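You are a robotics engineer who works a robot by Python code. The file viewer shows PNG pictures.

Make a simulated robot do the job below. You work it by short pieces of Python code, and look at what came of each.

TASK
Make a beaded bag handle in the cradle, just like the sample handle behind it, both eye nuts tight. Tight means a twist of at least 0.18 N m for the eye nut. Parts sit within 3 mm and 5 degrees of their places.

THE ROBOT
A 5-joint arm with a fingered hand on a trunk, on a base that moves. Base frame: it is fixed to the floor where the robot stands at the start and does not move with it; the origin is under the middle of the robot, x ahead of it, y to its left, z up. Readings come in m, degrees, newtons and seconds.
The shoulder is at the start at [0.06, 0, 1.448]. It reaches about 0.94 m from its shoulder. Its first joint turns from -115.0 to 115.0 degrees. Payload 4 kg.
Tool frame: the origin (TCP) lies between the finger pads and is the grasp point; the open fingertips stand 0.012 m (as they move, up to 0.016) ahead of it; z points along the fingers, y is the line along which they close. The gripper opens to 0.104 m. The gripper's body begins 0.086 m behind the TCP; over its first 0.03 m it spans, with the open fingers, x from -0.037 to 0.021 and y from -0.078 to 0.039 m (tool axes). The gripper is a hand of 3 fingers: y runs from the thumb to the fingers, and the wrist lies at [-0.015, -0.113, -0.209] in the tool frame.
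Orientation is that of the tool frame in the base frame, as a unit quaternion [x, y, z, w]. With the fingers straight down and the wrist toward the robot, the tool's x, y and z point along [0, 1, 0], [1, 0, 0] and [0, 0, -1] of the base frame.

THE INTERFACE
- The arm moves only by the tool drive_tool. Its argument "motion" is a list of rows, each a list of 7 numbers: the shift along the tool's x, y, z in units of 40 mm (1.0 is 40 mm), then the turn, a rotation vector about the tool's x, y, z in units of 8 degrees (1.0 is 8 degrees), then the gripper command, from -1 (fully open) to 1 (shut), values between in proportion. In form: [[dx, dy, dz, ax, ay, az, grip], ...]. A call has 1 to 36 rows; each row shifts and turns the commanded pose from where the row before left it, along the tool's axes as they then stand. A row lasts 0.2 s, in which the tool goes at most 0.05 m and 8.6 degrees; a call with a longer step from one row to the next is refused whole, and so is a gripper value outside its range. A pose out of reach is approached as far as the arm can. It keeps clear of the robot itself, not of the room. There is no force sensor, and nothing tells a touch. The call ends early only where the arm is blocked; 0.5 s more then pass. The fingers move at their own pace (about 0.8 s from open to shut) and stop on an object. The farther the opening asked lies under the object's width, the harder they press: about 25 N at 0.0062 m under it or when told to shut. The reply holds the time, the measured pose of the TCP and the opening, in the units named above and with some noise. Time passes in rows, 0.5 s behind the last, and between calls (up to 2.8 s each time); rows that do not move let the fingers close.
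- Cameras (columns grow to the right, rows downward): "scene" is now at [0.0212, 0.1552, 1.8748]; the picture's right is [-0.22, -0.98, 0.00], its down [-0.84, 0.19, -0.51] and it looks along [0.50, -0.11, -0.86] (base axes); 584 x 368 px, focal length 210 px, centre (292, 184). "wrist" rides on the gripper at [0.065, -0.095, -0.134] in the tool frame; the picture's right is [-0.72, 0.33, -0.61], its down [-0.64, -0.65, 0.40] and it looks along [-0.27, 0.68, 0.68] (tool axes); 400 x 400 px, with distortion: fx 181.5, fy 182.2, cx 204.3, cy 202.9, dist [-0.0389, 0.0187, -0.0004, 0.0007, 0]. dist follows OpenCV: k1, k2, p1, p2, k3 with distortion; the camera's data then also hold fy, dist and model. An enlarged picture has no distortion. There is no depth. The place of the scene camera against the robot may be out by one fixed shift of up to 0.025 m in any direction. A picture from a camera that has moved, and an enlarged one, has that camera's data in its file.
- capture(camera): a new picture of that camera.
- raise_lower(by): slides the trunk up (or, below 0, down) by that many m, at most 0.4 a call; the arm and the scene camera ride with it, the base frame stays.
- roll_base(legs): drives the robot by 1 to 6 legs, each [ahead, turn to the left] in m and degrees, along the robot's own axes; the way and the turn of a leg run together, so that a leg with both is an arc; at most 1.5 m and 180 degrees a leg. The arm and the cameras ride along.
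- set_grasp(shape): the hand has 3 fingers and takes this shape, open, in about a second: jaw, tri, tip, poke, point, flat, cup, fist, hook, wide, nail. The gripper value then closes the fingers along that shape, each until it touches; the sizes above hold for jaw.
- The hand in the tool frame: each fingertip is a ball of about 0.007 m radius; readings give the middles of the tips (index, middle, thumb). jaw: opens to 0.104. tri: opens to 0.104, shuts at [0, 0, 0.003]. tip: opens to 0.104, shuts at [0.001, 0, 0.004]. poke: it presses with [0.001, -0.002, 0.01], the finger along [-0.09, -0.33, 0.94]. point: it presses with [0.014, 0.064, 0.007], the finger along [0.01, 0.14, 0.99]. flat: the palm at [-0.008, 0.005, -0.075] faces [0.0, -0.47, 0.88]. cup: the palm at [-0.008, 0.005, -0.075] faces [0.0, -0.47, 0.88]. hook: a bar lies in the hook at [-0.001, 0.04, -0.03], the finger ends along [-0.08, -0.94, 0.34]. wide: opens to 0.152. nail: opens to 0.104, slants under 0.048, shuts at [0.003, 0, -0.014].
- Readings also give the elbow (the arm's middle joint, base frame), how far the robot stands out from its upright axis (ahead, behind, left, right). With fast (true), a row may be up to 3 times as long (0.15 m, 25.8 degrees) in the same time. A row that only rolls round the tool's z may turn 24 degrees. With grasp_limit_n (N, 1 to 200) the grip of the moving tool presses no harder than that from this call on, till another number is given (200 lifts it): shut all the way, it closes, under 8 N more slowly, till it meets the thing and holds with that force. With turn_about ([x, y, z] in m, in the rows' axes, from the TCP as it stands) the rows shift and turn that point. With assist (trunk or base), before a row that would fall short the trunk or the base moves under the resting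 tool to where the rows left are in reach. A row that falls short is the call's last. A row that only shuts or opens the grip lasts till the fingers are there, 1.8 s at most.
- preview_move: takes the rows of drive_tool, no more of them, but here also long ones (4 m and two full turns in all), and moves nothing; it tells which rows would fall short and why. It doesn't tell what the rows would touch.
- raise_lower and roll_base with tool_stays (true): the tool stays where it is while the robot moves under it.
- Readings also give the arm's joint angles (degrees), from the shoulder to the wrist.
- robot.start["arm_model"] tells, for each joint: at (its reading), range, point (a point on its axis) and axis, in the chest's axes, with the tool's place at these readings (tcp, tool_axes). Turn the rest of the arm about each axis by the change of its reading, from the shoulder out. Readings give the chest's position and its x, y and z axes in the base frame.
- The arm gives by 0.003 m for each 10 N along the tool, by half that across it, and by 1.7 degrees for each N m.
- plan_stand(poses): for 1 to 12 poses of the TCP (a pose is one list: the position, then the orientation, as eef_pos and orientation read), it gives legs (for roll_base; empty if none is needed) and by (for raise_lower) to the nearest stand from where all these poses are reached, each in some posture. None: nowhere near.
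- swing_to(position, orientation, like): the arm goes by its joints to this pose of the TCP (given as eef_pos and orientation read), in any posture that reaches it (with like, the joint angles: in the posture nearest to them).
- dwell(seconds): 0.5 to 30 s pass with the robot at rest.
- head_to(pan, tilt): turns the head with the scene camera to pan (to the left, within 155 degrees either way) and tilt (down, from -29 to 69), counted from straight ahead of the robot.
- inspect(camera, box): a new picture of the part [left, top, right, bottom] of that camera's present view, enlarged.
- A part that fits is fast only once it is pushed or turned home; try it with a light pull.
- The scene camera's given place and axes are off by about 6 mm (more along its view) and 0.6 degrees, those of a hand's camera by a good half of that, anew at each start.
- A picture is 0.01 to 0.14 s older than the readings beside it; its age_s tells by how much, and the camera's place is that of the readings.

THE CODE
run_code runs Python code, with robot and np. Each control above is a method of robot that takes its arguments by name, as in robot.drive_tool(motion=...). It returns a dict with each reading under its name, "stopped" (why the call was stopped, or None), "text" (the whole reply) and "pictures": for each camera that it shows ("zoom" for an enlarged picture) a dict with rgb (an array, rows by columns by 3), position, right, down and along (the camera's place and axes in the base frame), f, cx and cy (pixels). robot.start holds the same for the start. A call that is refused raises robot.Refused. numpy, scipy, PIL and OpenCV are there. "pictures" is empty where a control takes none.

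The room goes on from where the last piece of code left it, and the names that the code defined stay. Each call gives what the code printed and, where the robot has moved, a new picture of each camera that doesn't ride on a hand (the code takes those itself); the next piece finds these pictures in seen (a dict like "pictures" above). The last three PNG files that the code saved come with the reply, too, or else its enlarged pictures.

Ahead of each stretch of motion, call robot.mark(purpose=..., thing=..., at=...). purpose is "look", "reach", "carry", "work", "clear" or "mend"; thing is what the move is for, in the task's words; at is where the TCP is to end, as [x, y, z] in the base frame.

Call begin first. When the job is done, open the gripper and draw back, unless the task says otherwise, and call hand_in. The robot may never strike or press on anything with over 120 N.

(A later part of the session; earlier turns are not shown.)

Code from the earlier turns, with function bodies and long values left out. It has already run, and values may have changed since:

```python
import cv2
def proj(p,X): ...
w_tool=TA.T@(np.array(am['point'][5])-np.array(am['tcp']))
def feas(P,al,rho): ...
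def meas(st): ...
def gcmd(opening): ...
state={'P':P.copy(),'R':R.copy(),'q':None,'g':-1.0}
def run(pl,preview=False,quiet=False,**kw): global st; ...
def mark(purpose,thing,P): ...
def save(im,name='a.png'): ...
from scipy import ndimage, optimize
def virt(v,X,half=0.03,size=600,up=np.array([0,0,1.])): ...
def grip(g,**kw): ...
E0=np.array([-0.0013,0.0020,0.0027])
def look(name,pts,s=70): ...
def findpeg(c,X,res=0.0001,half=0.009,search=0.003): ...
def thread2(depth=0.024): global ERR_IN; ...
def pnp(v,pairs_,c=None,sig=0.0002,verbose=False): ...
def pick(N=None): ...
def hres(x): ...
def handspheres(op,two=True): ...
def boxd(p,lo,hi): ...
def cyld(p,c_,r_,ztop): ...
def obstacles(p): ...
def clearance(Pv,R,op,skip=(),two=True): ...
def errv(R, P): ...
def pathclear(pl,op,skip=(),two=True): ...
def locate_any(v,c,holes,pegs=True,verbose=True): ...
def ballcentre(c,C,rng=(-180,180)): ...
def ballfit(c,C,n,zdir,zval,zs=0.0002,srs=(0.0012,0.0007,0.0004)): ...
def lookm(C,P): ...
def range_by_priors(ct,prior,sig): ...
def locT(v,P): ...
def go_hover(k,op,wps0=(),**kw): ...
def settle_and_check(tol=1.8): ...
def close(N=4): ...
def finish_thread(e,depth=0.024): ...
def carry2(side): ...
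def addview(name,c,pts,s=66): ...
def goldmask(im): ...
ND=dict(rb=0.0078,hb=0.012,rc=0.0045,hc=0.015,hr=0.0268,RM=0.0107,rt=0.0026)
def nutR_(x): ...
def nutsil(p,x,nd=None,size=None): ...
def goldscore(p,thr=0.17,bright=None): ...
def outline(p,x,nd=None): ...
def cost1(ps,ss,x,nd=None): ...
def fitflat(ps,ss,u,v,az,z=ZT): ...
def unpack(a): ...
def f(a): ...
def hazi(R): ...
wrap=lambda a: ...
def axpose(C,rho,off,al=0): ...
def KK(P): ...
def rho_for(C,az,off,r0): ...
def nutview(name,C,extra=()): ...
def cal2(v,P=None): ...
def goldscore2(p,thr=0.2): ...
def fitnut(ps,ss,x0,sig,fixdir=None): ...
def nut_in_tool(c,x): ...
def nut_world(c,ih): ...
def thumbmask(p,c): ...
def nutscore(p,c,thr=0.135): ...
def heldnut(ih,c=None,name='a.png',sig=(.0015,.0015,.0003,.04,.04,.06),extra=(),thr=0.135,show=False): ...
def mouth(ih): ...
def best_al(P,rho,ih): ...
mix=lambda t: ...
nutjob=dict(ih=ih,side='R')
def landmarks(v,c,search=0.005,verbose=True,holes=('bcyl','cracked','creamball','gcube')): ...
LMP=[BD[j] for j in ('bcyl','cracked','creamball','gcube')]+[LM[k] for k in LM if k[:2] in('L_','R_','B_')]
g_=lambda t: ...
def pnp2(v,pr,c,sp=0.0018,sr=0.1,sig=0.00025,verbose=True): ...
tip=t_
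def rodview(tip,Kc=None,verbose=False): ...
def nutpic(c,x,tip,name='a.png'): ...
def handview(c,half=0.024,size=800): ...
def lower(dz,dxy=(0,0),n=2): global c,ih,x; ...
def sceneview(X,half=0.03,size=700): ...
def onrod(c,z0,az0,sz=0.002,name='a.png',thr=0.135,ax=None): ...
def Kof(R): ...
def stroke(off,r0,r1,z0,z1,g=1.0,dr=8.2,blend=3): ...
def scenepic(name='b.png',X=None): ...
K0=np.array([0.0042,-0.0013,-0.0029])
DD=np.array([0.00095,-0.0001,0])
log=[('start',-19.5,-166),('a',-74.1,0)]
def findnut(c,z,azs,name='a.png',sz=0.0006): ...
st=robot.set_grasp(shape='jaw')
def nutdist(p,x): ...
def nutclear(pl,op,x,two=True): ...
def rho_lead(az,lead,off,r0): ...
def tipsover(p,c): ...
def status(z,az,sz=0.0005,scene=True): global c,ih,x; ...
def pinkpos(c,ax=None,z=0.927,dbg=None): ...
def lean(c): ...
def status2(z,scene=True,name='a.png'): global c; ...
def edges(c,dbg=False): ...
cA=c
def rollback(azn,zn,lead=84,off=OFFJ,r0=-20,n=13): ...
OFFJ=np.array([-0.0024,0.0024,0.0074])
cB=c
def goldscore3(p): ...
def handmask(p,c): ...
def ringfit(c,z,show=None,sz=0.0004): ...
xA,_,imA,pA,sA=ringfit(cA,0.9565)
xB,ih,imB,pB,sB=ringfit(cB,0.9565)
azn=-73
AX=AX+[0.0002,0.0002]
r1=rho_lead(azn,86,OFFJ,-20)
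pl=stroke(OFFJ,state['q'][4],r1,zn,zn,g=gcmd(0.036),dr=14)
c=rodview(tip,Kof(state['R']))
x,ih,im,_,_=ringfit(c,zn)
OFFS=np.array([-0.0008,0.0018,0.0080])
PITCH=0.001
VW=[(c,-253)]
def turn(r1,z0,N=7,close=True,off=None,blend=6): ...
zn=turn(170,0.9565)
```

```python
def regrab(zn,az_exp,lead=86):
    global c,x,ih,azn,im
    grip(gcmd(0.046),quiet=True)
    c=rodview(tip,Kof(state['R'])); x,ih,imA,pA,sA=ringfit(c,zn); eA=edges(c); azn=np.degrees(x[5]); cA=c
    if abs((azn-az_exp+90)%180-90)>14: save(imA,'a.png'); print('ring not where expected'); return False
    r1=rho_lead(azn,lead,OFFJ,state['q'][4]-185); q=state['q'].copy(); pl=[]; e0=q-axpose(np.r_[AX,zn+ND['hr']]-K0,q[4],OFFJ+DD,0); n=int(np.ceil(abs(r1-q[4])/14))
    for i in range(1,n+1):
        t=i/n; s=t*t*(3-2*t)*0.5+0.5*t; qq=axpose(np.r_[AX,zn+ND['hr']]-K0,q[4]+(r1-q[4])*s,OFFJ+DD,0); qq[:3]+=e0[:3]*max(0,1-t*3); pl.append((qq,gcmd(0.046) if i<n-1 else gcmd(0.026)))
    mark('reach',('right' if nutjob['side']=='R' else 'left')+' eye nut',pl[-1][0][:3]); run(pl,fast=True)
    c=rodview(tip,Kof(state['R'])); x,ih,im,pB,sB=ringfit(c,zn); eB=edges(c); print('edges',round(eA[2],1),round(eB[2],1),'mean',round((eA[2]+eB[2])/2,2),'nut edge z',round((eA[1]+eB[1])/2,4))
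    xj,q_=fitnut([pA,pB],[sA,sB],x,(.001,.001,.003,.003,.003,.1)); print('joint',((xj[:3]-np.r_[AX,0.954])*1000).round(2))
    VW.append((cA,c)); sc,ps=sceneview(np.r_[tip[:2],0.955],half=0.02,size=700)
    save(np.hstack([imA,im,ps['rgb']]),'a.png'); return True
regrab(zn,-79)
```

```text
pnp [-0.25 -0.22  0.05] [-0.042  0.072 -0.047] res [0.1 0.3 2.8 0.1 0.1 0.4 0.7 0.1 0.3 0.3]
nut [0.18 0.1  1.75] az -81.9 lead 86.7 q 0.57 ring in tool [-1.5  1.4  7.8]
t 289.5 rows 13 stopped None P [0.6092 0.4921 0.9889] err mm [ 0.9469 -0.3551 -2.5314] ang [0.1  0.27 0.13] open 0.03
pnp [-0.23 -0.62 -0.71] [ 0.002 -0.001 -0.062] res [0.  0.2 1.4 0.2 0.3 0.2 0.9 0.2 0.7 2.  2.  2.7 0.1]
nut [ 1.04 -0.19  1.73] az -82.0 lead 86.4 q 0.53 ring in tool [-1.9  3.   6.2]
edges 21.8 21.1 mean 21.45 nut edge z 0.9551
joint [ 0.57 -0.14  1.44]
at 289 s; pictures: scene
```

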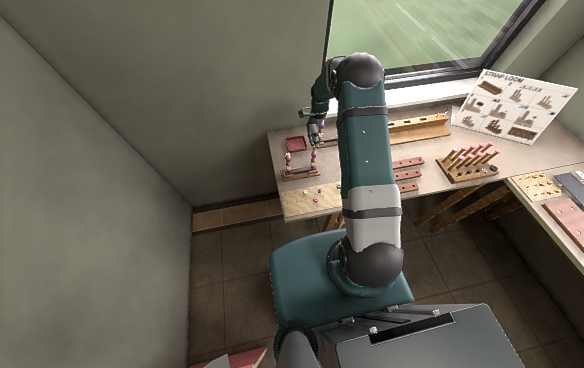

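```python
sc,ps=sceneview(np.r_[tip[:2],0.955],half=0.02,size=600); sc2,ps2=sceneview(np.array([0.782,0.403,0.955]),half=0.02,size=600)
p3=virt(c,np.r_[AX,0.95],half=0.02,size=600)
save(np.hstack([p3['rgb'],ps['rgb'],ps2['rgb']]),'a.png')
```

```text
at 289 s; pictures: a.png
```

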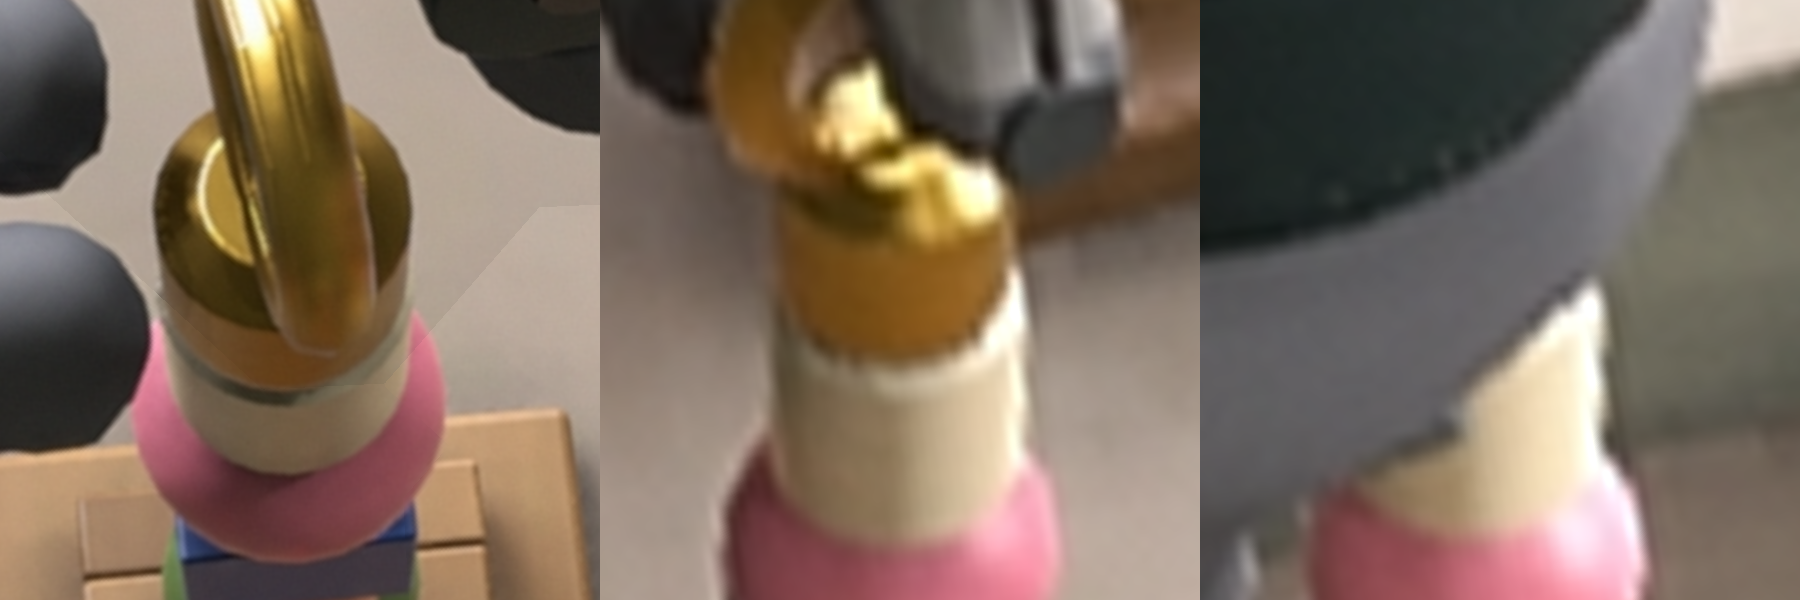

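```python
PITCH=0.0008; total=422
def regrab(zn,az_exp,lead=86):
    global c,x,ih,azn,im
    grip(gcmd(0.046),quiet=True)
    c=rodview(tip,Kof(state['R'])); x,ih,imA,pA,sA=ringfit(c,zn); eA=edges(c); azn=np.degrees(x[5]); cA=c
    if abs((azn-az_exp+90)%180-90)>14: save(imA,'a.png'); print('ring not where expected'); return False
    r1=rho_lead(azn,lead,OFFJ,state['q'][4]-185); q=state['q'].copy(); pl=[]; e0=q-axpose(np.r_[AX,zn+ND['hr']]-K0,q[4],OFFJ+DD,0); n=int(np.ceil(abs(r1-q[4])/14))
    for i in range(1,n+1):
        t=i/n; s=t*t*(3-2*t)*0.5+0.5*t; qq=axpose(np.r_[AX,zn+ND['hr']]-K0,q[4]+(r1-q[4])*s,OFFJ+DD,0); qq[:3]+=e0[:3]*max(0,1-t*3); pl.append((qq,gcmd(0.046) if i<n-1 else gcmd(0.026)))
    mark('reach',('right' if nutjob['side']=='R' else 'left')+' eye nut',pl[-1][0][:3]); run(pl,fast=True)
    c=rodview(tip,Kof(state['R'])); x,ih,im,pB,sB=ringfit(c,zn); eB=edges(c); print('edges',round(eA[2],1),round(eB[2],1),'mean',round((eA[2]+eB[2])/2,2),'nut edge z',round((eA[1]+eB[1])/2,4))
    VW.append((cA,c)); sc,ps=sceneview(np.r_[tip[:2],0.955],half=0.02,size=600)
    save(np.hstack([cv2.resize(imA,(600,600)),cv2.resize(im,(600,600)),ps['rgb']]),'a.png'); return True
zn=turn(170,0.9557); e,Ct=status2(zn,name='b.png')
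if np.linalg.norm(e)<0.0035 and st['opening']<0.011: regrab(zn,-81)
```

```text
t 295.7 rows 25 stopped None P [0.6041 0.4887 0.9892] err mm [ 1.8273 -1.9887 -1.673 ] ang [-0.03  0.18  0.09] open 0.0062
pnp [-0.13 -0.62  0.39] [-0.011  0.051 -0.038] res [0.  0.2 0.1 0.  0.1 0.1 0.1 0.1]
rho 170.0 hand az -175.1 lean [ 0.3 -2.9] ring in tool [0.8 2.2 8.3] tips [[0.0061, 0.0052, 0.0033], [-0.0116, 0.0096, 0.0043], [-0.0017, -0.0156, 0.0026]] open 0.0062 K err [ 0.3 -1.3  0.5]
pnp [-0.02 -0.   -0.11] [-0.022  0.057 -0.028] res [0.1 0.3 3.8 0.1 0.  0.4 2.  0.4 0.1 0.3 0.2]
nut [-0.53 -0.17  1.08] az -72.6 lead 77.6 q 0.57 ring in tool [-1.2  2.7  7.6]
t 300.5 rows 14 stopped None P [0.6084 0.4933 0.9889] err mm [ 0.4552  0.4262 -1.8549] ang [0.14 0.3  0.18] open 0.0268
pnp [-0.38 -1.13 -0.74] [-0.028  0.009 -0.004] res [0.  0.2 1.5 0.2 0.3 0.1 1.  1.3 0.3 1.9 1.4 0.1]
nut [ 0.17 -1.06  1.13] az -73.9 lead 87.7 q 0.54 ring in tool [-2.4  2.5  6.7]
edges 21.7 21.0 mean 21.35 nut edge z 0.9555
at 300 s; pictures: scene, b.png, a.png
```

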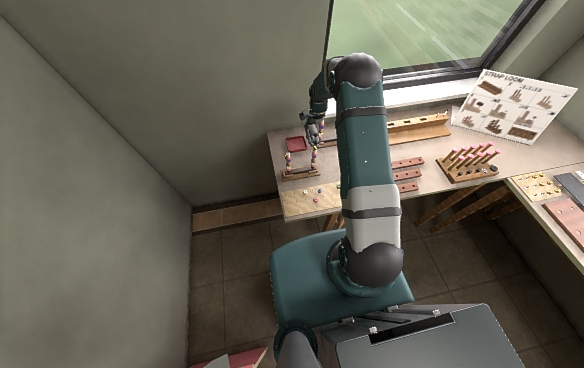

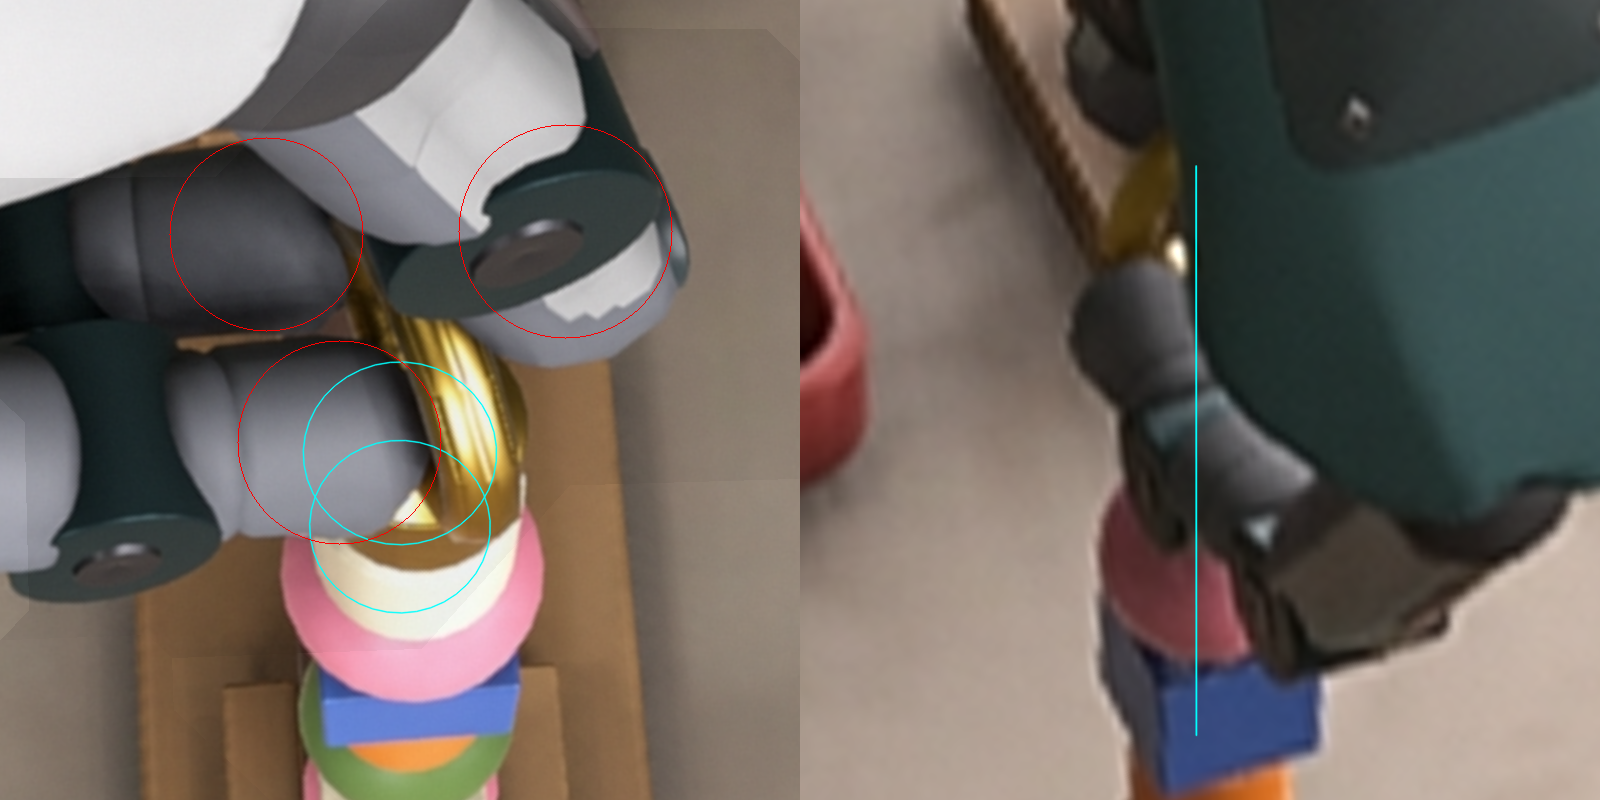

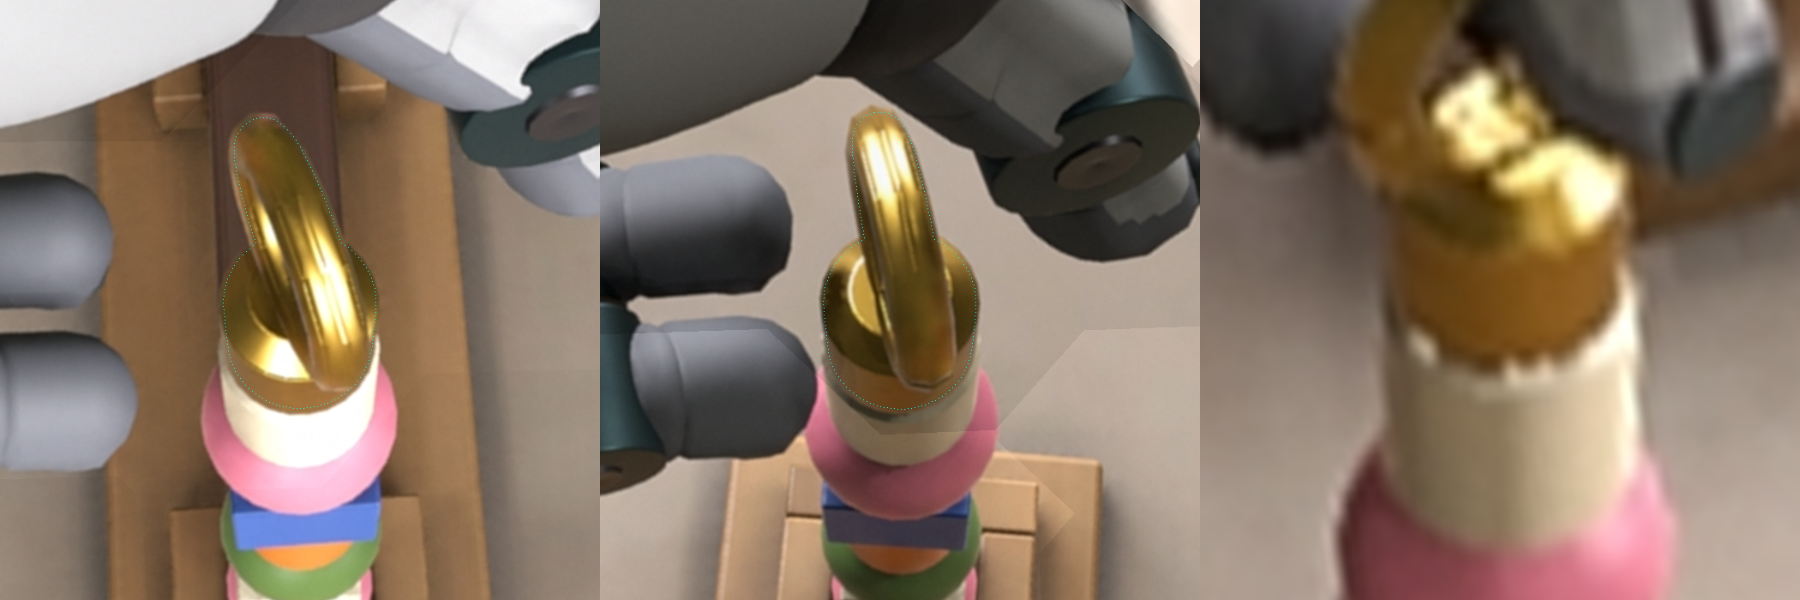

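```python
zn=turn(170,0.9553); e,Ct=status2(zn,name='b.png')
if np.linalg.norm(e)<0.0035 and st['opening']<0.011: regrab(zn,-77)
```

```text
t 306.7 rows 26 stopped None P [0.603  0.488  0.9883] err mm [ 0.7514 -2.7253 -2.1539] ang [0.08 0.37 0.13] open 0.0056
pnp [-0.42 -0.87  0.36] [-0.059  0.082 -0.05 ] res [0.2 0.4 1.5 0.2 0.1 0.8 0.7 0.1 0.3 0.3]
rho 170.0 hand az -175.3 lean [-1.9 -3. ] ring in tool [0.2 3.2 7.3] tips [[0.006, 0.0062, 0.0028], [-0.0109, 0.0095, 0.0048], [-0.0004, -0.0129, 0.0026]] open 0.0056 K err [-0.4 -1.9  0.3]
at 307 s; pictures: scene, b.png
```

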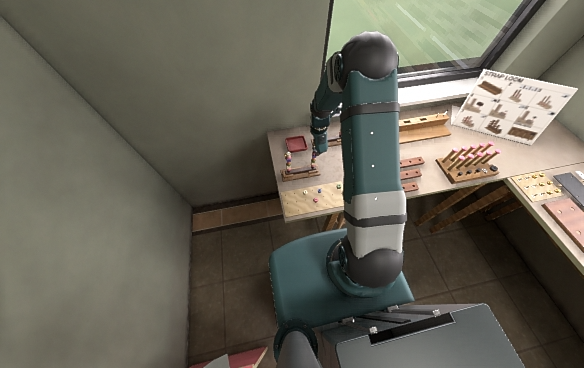

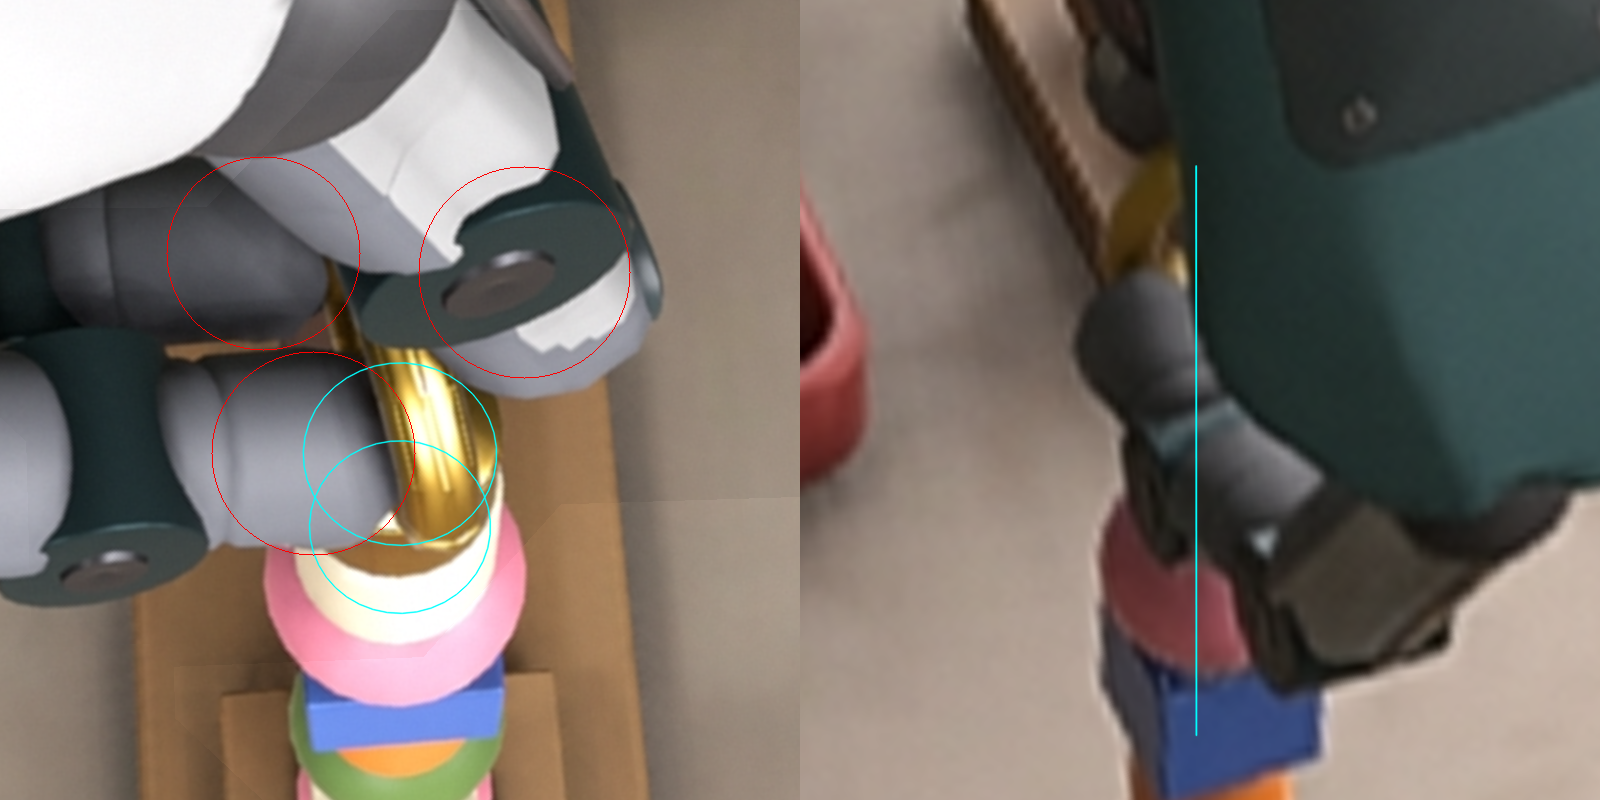

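```python
_stroke0=stroke
def stroke(off,r0,r1,z0,z1,g=1.0,dr=7.7,blend=3):
    pl=_stroke0(off,r0,r1,z0,z1,g=g,dr=dr,blend=blend); out=[]
    for i,(q,g_) in enumerate(pl):
        W=lambda r:(lambda qq:qq[:3]+feas(qq[:3],0,r)@w_tool)(axpose(np.r_[AX,0.98],r,off,0)); t=W(q[4]+np.sign(r1-r0))-W(q[4]); t/=np.linalg.norm(t); k_=min(1,(i+1)/3)
        out.append((q+k_*np.array([0.0004*np.tanh(3*t[0]),0.0011*np.tanh(3*t[1]),0,0,0]),g_))
    return out
regrab(zn,-77)
```

```text
pnp [-0.29 -1.46  0.08] [-0.107  0.085  0.   ] res [0.1 0.4 2.4 0.1 0.  0.3 1.3 0.2 0.2 0.4 0.3]
nut [-0.72 -0.1   0.7 ] az -77.1 lead 82.0 q 0.55 ring in tool [-2.7  2.3  8. ]
t 311.5 rows 14 stopped None P [0.6096 0.4905 0.9875] err mm [ 1.5452 -2.1437 -2.8358] ang [ 0.01  0.28 -0.17] open 0.0272
pnp [-0.18 -1.94 -0.48] [-0.085  0.011 -0.029] res [0.  0.2 1.5 0.2 0.3 0.2 5.5 0.3 2.5 1.9 1.6 0.2]
nut [-0.22 -0.78  0.68] az -78.1 lead 87.0 q 0.57 ring in tool [-0.2  2.2  7.1]
edges 20.9 21.1 mean 21.0 nut edge z 0.9547
at 311 s; pictures: scene, a.png
```

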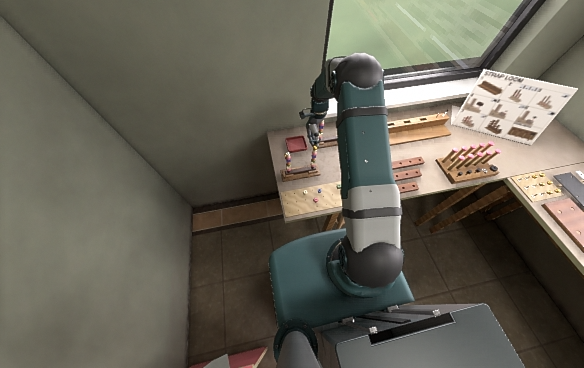

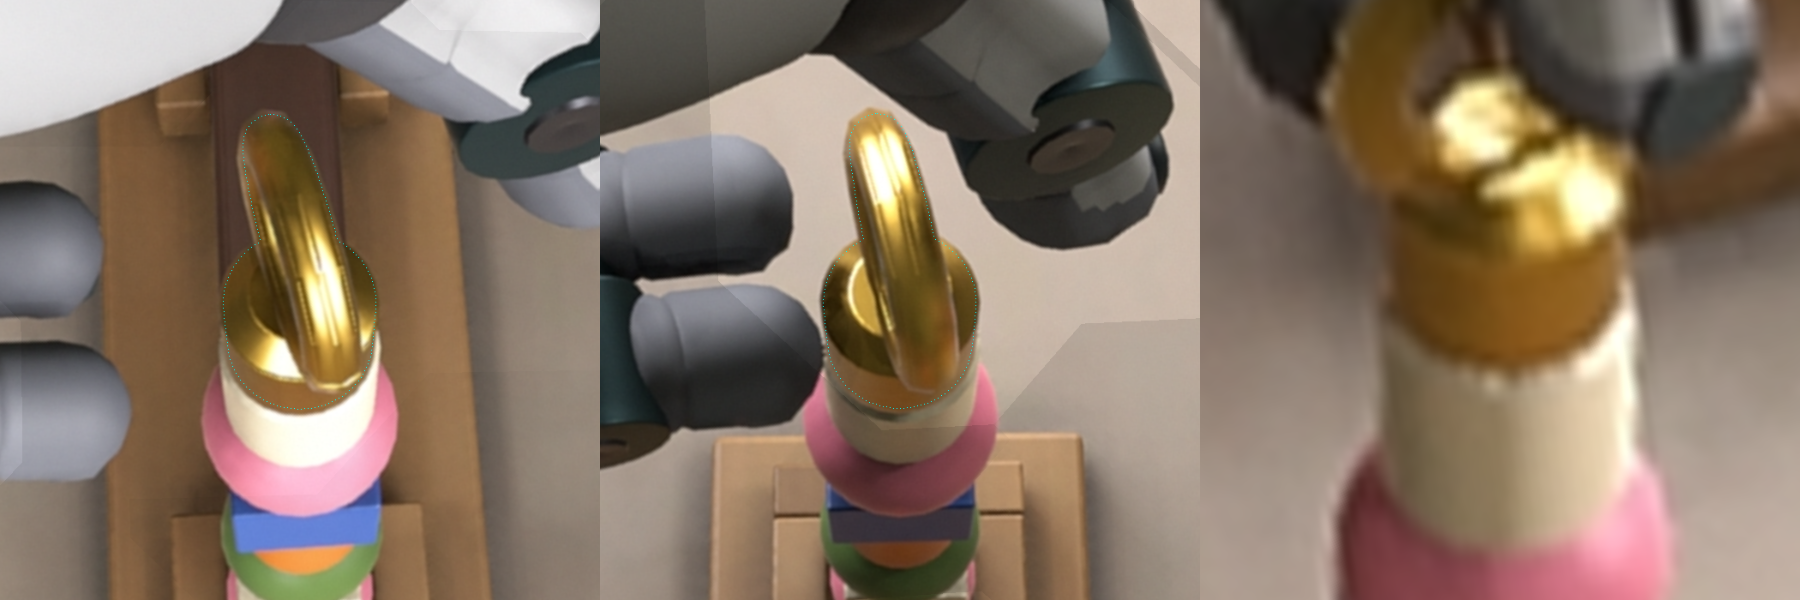

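```python
print(st['robot x, y, heading'])
K0[1]-=0.0018
def stroke(off,r0,r1,z0,z1,g=1.0,dr=7.7,blend=3):
    q0=state['q'].copy(); n=int(np.ceil(abs(r1-r0)/dr)); pl=[]
    W=lambda r:(lambda qq:qq[:3]+feas(qq[:3],0,r)@w_tool)(axpose(np.r_[AX,0.98],r,off,0))
    def pose(r,z):
        t=W(r+np.sign(r1-r0))-W(r); t/=np.linalg.norm(t); return axpose(np.r_[AX,z+ND['hr']]-K0,r,off+DD,0)+np.array([0.0003*np.tanh(3*t[0]),0.0007*np.tanh(3*t[1]),0,0,0])
    e0=q0-pose(q0[4],z0); e0[4]=0
    return [(pose(r0+(r1-r0)*i/n,z0+(z1-z0)*i/n)+e0*max(0,1-i/blend),g) for i in range(1,n+1)]
q=state['q'].copy(); qb=q+[0,0.002,0,0,0]; mark('work','right eye nut',qb[:3]); run([(qb,gcmd(0.021)),(qb,1.0)],grasp_limit_n=7,quiet=True)
def lagsig(): t=np.array(st['fingertips']); return (t[1,1]-t[0,1])*1000
def feel(zn,rend=170,seg=46):
    while state['q'][4]<rend-1:
        r0=state['q'][4]; n=np.ceil((rend-r0)/(seg+2)); zn=turn(r0+(rend-r0)/n,zn,close=False,blend=5); print('rho',round(state['q'][4]),'mid-index',round(lagsig(),1),st['fingertips'],st['opening'])
        if lagsig()>6.3 or st['opening']>0.0095: break
    return zn
zn=feel(0.9549); e,Ct=status2(zn,name='b.png')
```

```text
[0.2873, 0.4693, -29.1]
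t 314.6 rows 7 stopped None P [0.6098 0.4878 0.9888] err mm [ 1.8325 -1.8009 -1.5723] ang [-0.13  0.01 -0.09] open 0.0079
rho 31 mid-index 3.5 [[0.0072, 0.0063, 0.0031], [-0.0115, 0.0098, 0.0046], [0.0002, -0.0127, 0.0016]] 0.0079
t 316.4 rows 7 stopped None P [0.6075 0.4866 0.9884] err mm [ 2.0778 -3.0604 -1.8692] ang [ 0.05 -0.1  -0.4 ] open 0.0078
rho 77 mid-index 4.1 [[0.0059, 0.0056, 0.003], [-0.0105, 0.0097, 0.003], [0.0016, -0.0129, 0.0031]] 0.0078
t 318.2 rows 7 stopped None P [0.6041 0.4875 0.99  ] err mm [ 1.0982 -3.406  -0.1662] ang [-0.03  0.04 -0.13] open 0.0071
rho 124 mid-index 1.9 [[0.0063, 0.0051, 0.0031], [-0.0111, 0.007, 0.003], [-0.0025, -0.0098, 0.0024]] 0.0071
t 320.0 rows 7 stopped None P [0.604  0.491  0.9897] err mm [ 1.5731 -2.1906 -0.3631] ang [ 0.05 -0.07  0.07] open 0.0041
rho 170 mid-index 1.9 [[0.0063, 0.0051, 0.0031], [-0.0111, 0.007, 0.003], [-0.0025, -0.0081, 0.001]] 0.0041
pnp [ 0.08 -0.16  0.28] [-0.003  0.037  0.018] res [0.1 0.2 3.  0.1 0.1 1.9 0.7 0.  0.2 0.2]
rho 170.0 hand az -175.0 lean [-3.1 -4.2] ring in tool [2.9 5.6 6.2] tips [[0.0063, 0.0051, 0.0031], [-0.0111, 0.007, 0.003], [-0.0025, -0.0081, 0.001]] open 0.0041 K err [ 0.4 -0.8  0.8]
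at 320 s; pictures: scene, b.png
```

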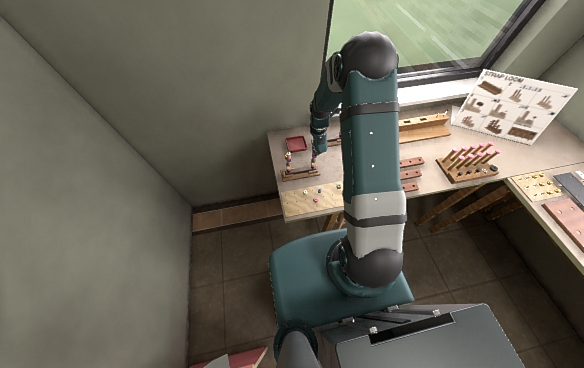

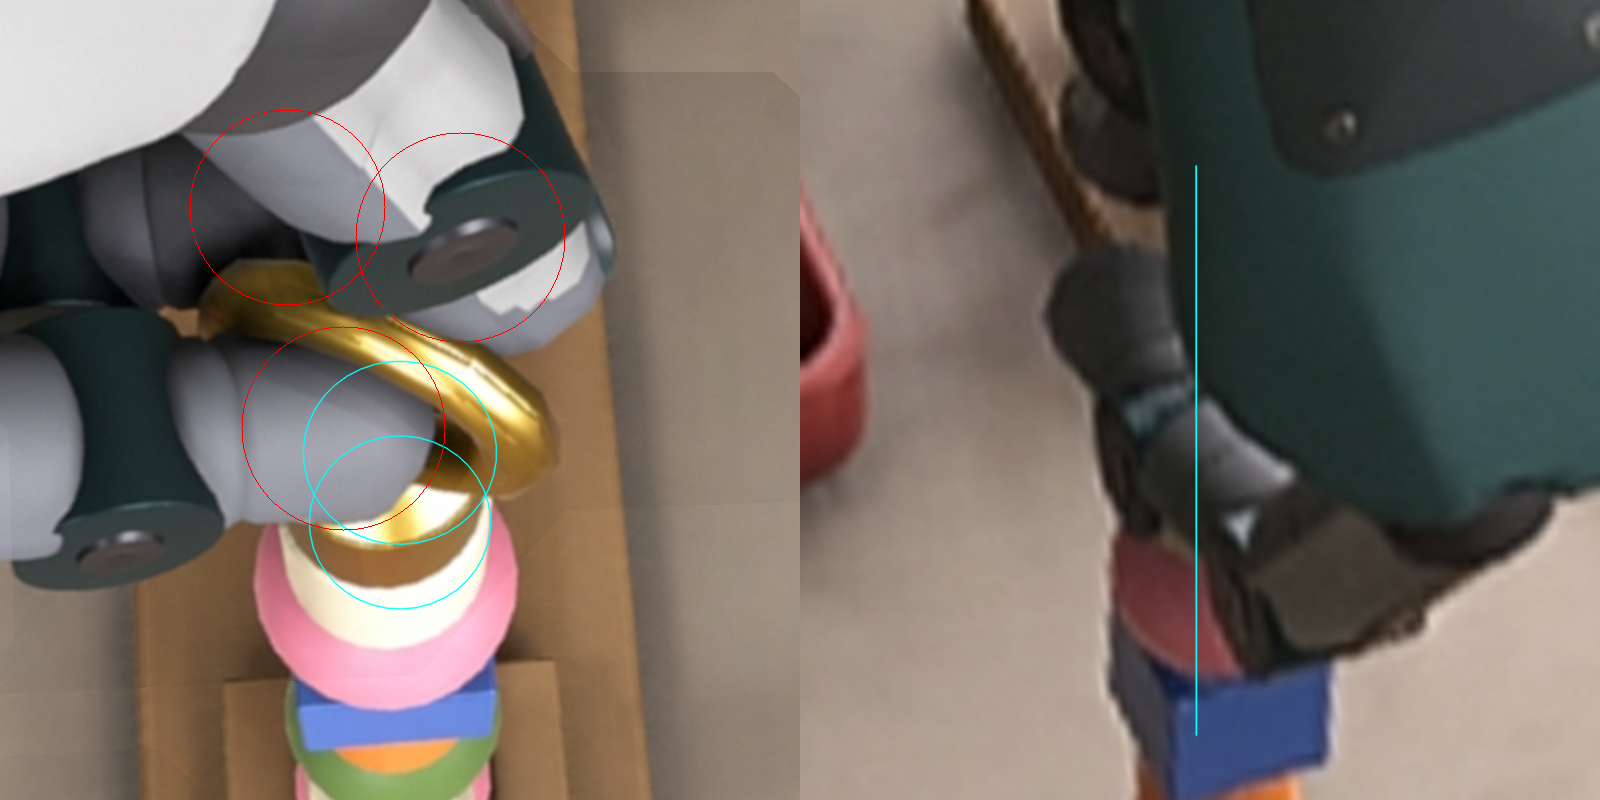

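```python
mark('mend','right eye nut',state['P']); grip(gcmd(0.046),quiet=True)
c=rodview(tip,Kof(state['R'])); x,ih,imA,pA,sA=ringfit(c,0.9544); print(edges(c),'K err',((c['tool'][0]+c['tool'][1]@E0-state['P']-Kof(state['R']))*1000).round(1)); save(imA,'a.png'); ps2=scenepic()
```

```text
pnp [0.28 0.66 1.04] [ 0.093  0.007 -0.023] res [1.7 2.3 5.7 2.2 0.6 0.9 1.5 0.5 1.8 0.  0.1 0. ]
nut [-9.5  -0.06  0.18] az 93.0 lead 92.0 q -0.25 ring in tool [-0.6 12.3  5.1]
(np.float64(0.9440999999999976), np.float64(0.9533999999999966), np.float64(9.299999999998976)) K err [0.3 0.3 3.7]
at 321 s; pictures: scene, a.png, b.png
```

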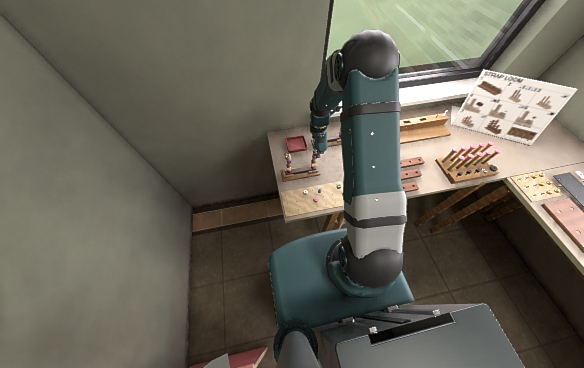

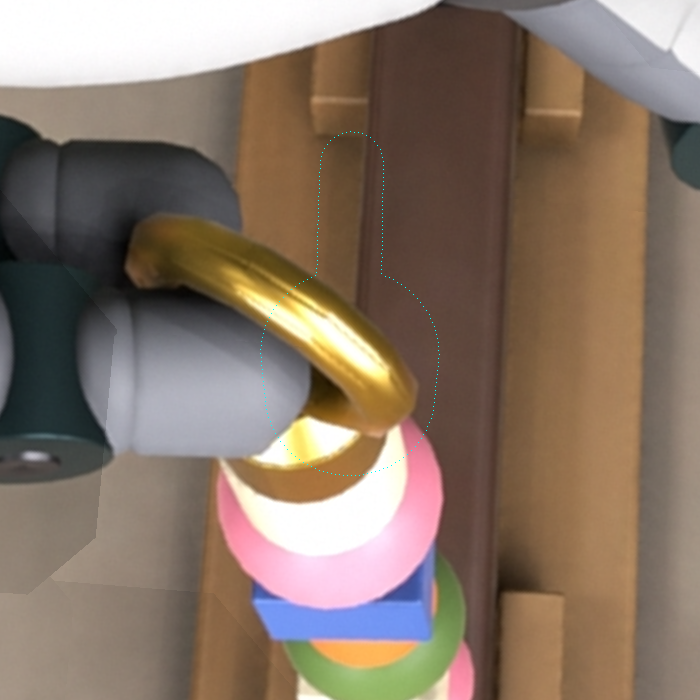

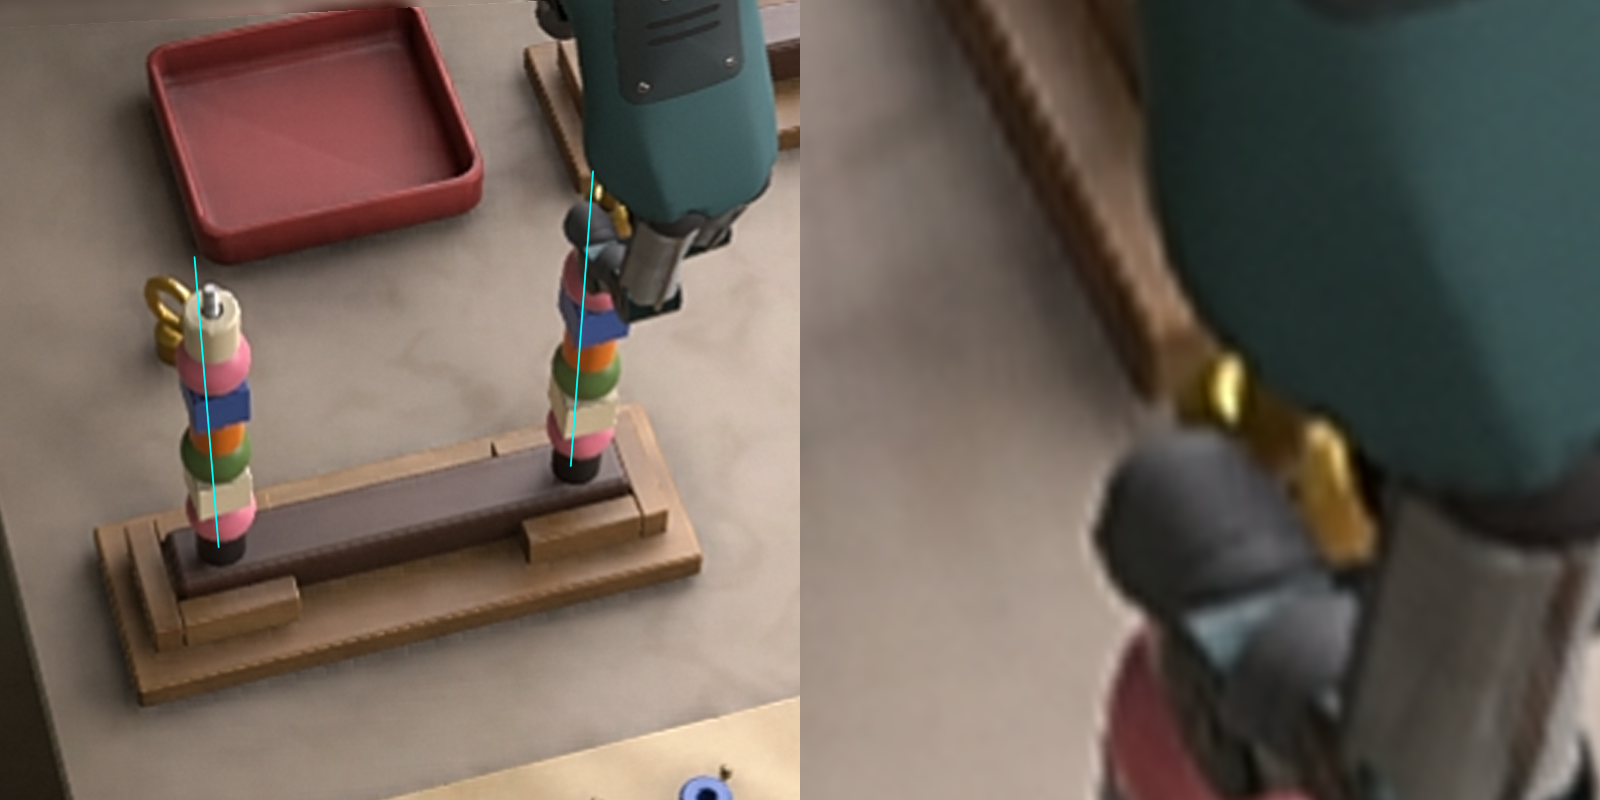

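```python
print(st['fingertips'],st['opening'],(meas(st)[0]-state['P'])*1000)
v=look('n',[tip+[-0.012,0,0.015],tip+[-0.025,0,0.015],tip+[-0.012,0,-0.02]]+LMP); c0=cal2(v,P=state['P']+Kof(state['R'])+0.6*(v['meas'][0]-state['P']-[0.0012,-0.002,-0.002])); pr=landmarks(v,c0,search=0.005); c=pnp2(v,pr,c0,sp=0.0015)
x0=np.r_[AX+[-0.012,-0.002],0.9545,0,np.radians(-4),np.radians(-30)]; p=virt(c,x0[:3]+[0,0,0.016],half=0.03,size=500); s=goldscore3(p)
m=np.zeros(s.shape,np.uint8)
for t_ in np.array(st['fingertips'])[:1]:
    for o in ([0,0,0],[0,.005,-.006],[0,.009,-.012]):
        X=c['tool'][0]+c['tool'][1]@(t_+o+E0); px=proj(p,X)[0]; cv2.circle(m,(int(px[0]),int(px[1])),int(0.007*p['f']/((X-p['position'])@p['along'])),1,-1)
s[m>0]=np.maximum(s[m>0],0)
x,q_=fitnut([p],[s],x0,(.004,.004,.0005,.01,.01,.3)); print((x[:2]-AX)*1000,x[2],np.degrees(x[3:]),q_)
for nm,t_ in zip('imt',np.array(st['fingertips'])):
    for o in ([0,0,0],[0,.0045,-.006],[0,.009,-.012]):
        X=c['tool'][0]+c['tool'][1]@(t_+np.array(o)*([1,1,1] if nm!='t' else [1,-1,1])+E0); L=(X-x[:3])@nutR_(x)-[0,0,ND['hr']]; print(nm,(L*1000).round(1),'dist',round(float(nutdist(X[None],x)[0])*1000,1))
p['rgb']=outline(p,x); tipsover(p,c); sc,ps=sceneview(np.array([0.61,0.49,0.81]),half=0.04,size=800); save(np.hstack([cv2.resize(p['rgb'],(800,800)),ps['rgb']]),'a.png')
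```

```text
[[0.005, 0.0219, 0.0025], [-0.0114, 0.0314, 0.0046], [0.0004, -0.0309, 0.0029]] 0.0444 [ 0.1839 -2.1844  6.4369]
bcyl [ 0.4 -0.8  0. ]; cracked [ 0.9 -1.3  0. ]; creamball [5.  5.1 0. ]; gcube [0.6 0.4 0. ]; B_NR [-0.6 -0.2  0. ]; L_fw_f [-1.1 -1.2  0. ]; L_fw_n [-2.1 -1.2  0. ]; R_far_in [ 3.9 -0.4  0. ]; R_far_seam [ 0.8 -0.4  0. ]; R_fw_f [-1.2 -0.7  0. ]; R_fw_n [-2.5 -0.5  0. ]; R_near_in [-0.9 -0.5  0. ]; R_near_out [-1.  -0.4  0. ]; R_near_seam [-1.  -0.5  0. ]; 
pnp [1.16 0.03 2.28] [ 0.017  0.047 -0.058] res [0.5 0.7 8.2 0.7 0.2 0.1 1.  4.9 1.9 0.1 1.5 0.1 0.2 0.2]
[-14.3412  -1.4951] 0.9542386040312875 [  1.1213  -4.0665 -27.4115] 0.28937942974816555
i [ 0.5 -5.2  0.2] dist 8.9
i [-5.5 -8.9  2.8] dist 7.5
i [-11.4 -12.7   5.4] dist 10.3
m [-14.    4.9  -6.9] dist 4.5
m [-20.    1.2  -4.3] dist 7.4
m [-26.   -2.6  -1.7] dist 13.1
t [35.4 23.  28.5] dist 39.1
t [35.8 23.3 35.9] dist 43.8
t [36.2 23.7 43.4] dist 49.1
at 321 s; pictures: a.png
```

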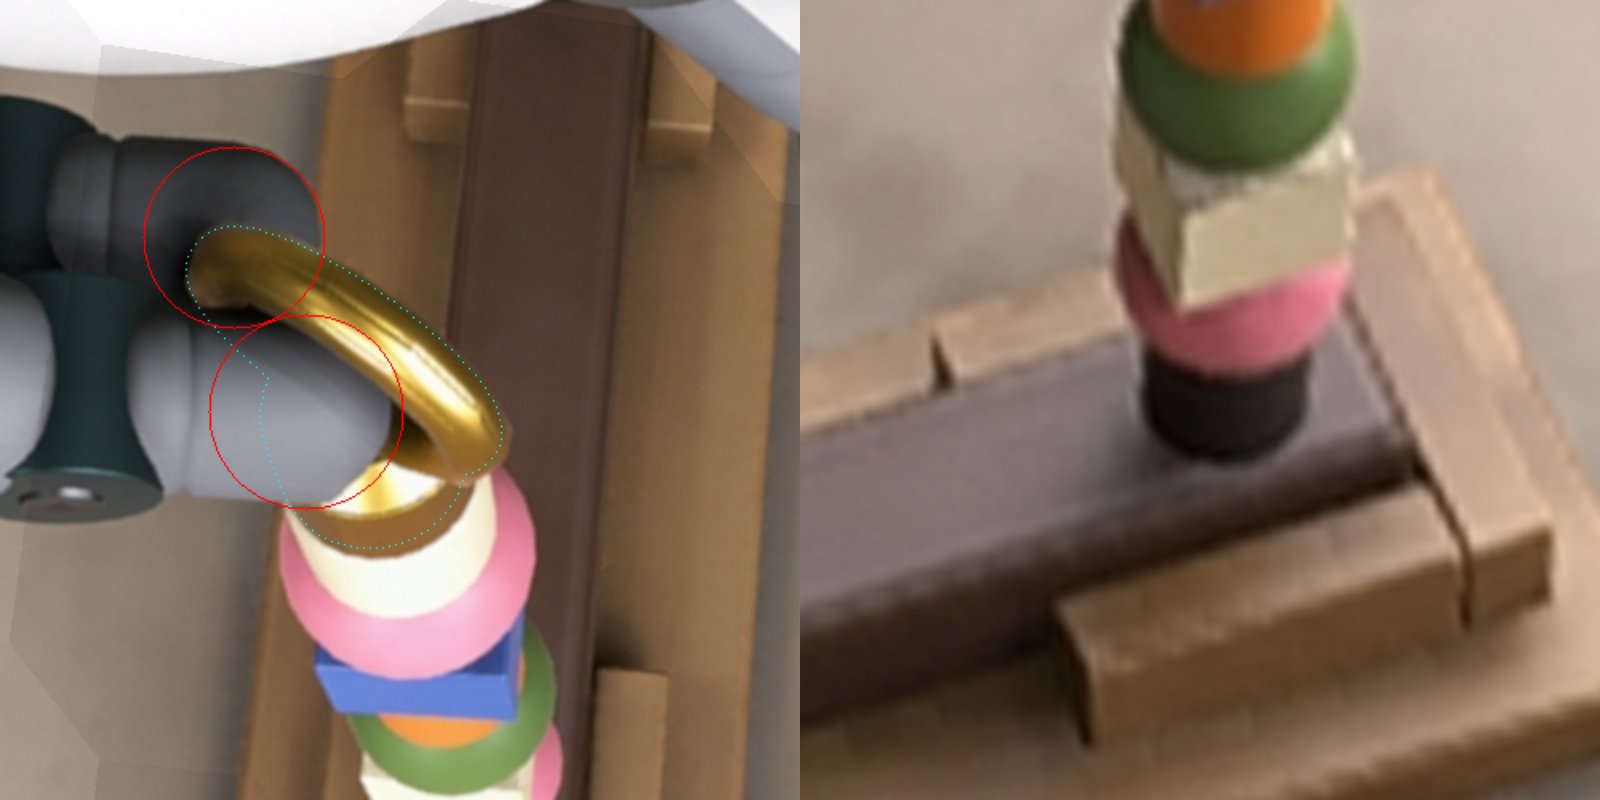

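```python
q=state['q'].copy(); g=state['g']; pl=[(q+np.array([0.009*min(1,t*1.3),0.0005*t,0.0135*t,0,0]),g) for t in np.linspace(0,1,7)[1:]]
mark('mend','handle in the cradle',pl[-1][0][:3]); run(pl); print(st['fingertips'])
c=rodview(tip,Kof(state['R'])); x,ih,imA,pA,sA=ringfit(c,0.9544); print(edges(c),'K err',((c['tool'][0]+c['tool'][1]@E0-state['P']-Kof(state['R']))*1000).round(1)); save(imA,'a.png'); ps2=scenepic()
```

```text
t 323.2 rows 6 stopped None P [0.613  0.4908 1.0015] err mm [ 1.5915 -2.9109 -2.0631] ang [-0.08  0.16 -0.17] open 0.0537
[[0.008, 0.0468, 0.0026], [-0.0101, 0.0271, 0.0039], [0.0004, -0.0309, 0.0029]]
pnp [-0.6   0.12 -0.03] [-0.022  0.088 -0.085] res [0.1 0.4 2.  0.1 0.  0.9 1.6 1.5 0.5 0.2 0.1 0.3]
nut [ 0.16 -0.84  0.09] az -28.2 lead 33.1 q 0.55 ring in tool [-0.2 17.2 13.8]
(np.float64(0.9269999999999995), np.float64(0.949499999999997), np.float64(22.49999999999752)) K err [-0.3 -0.8 -0. ]
at 324 s; pictures: scene, a.png, b.png
```

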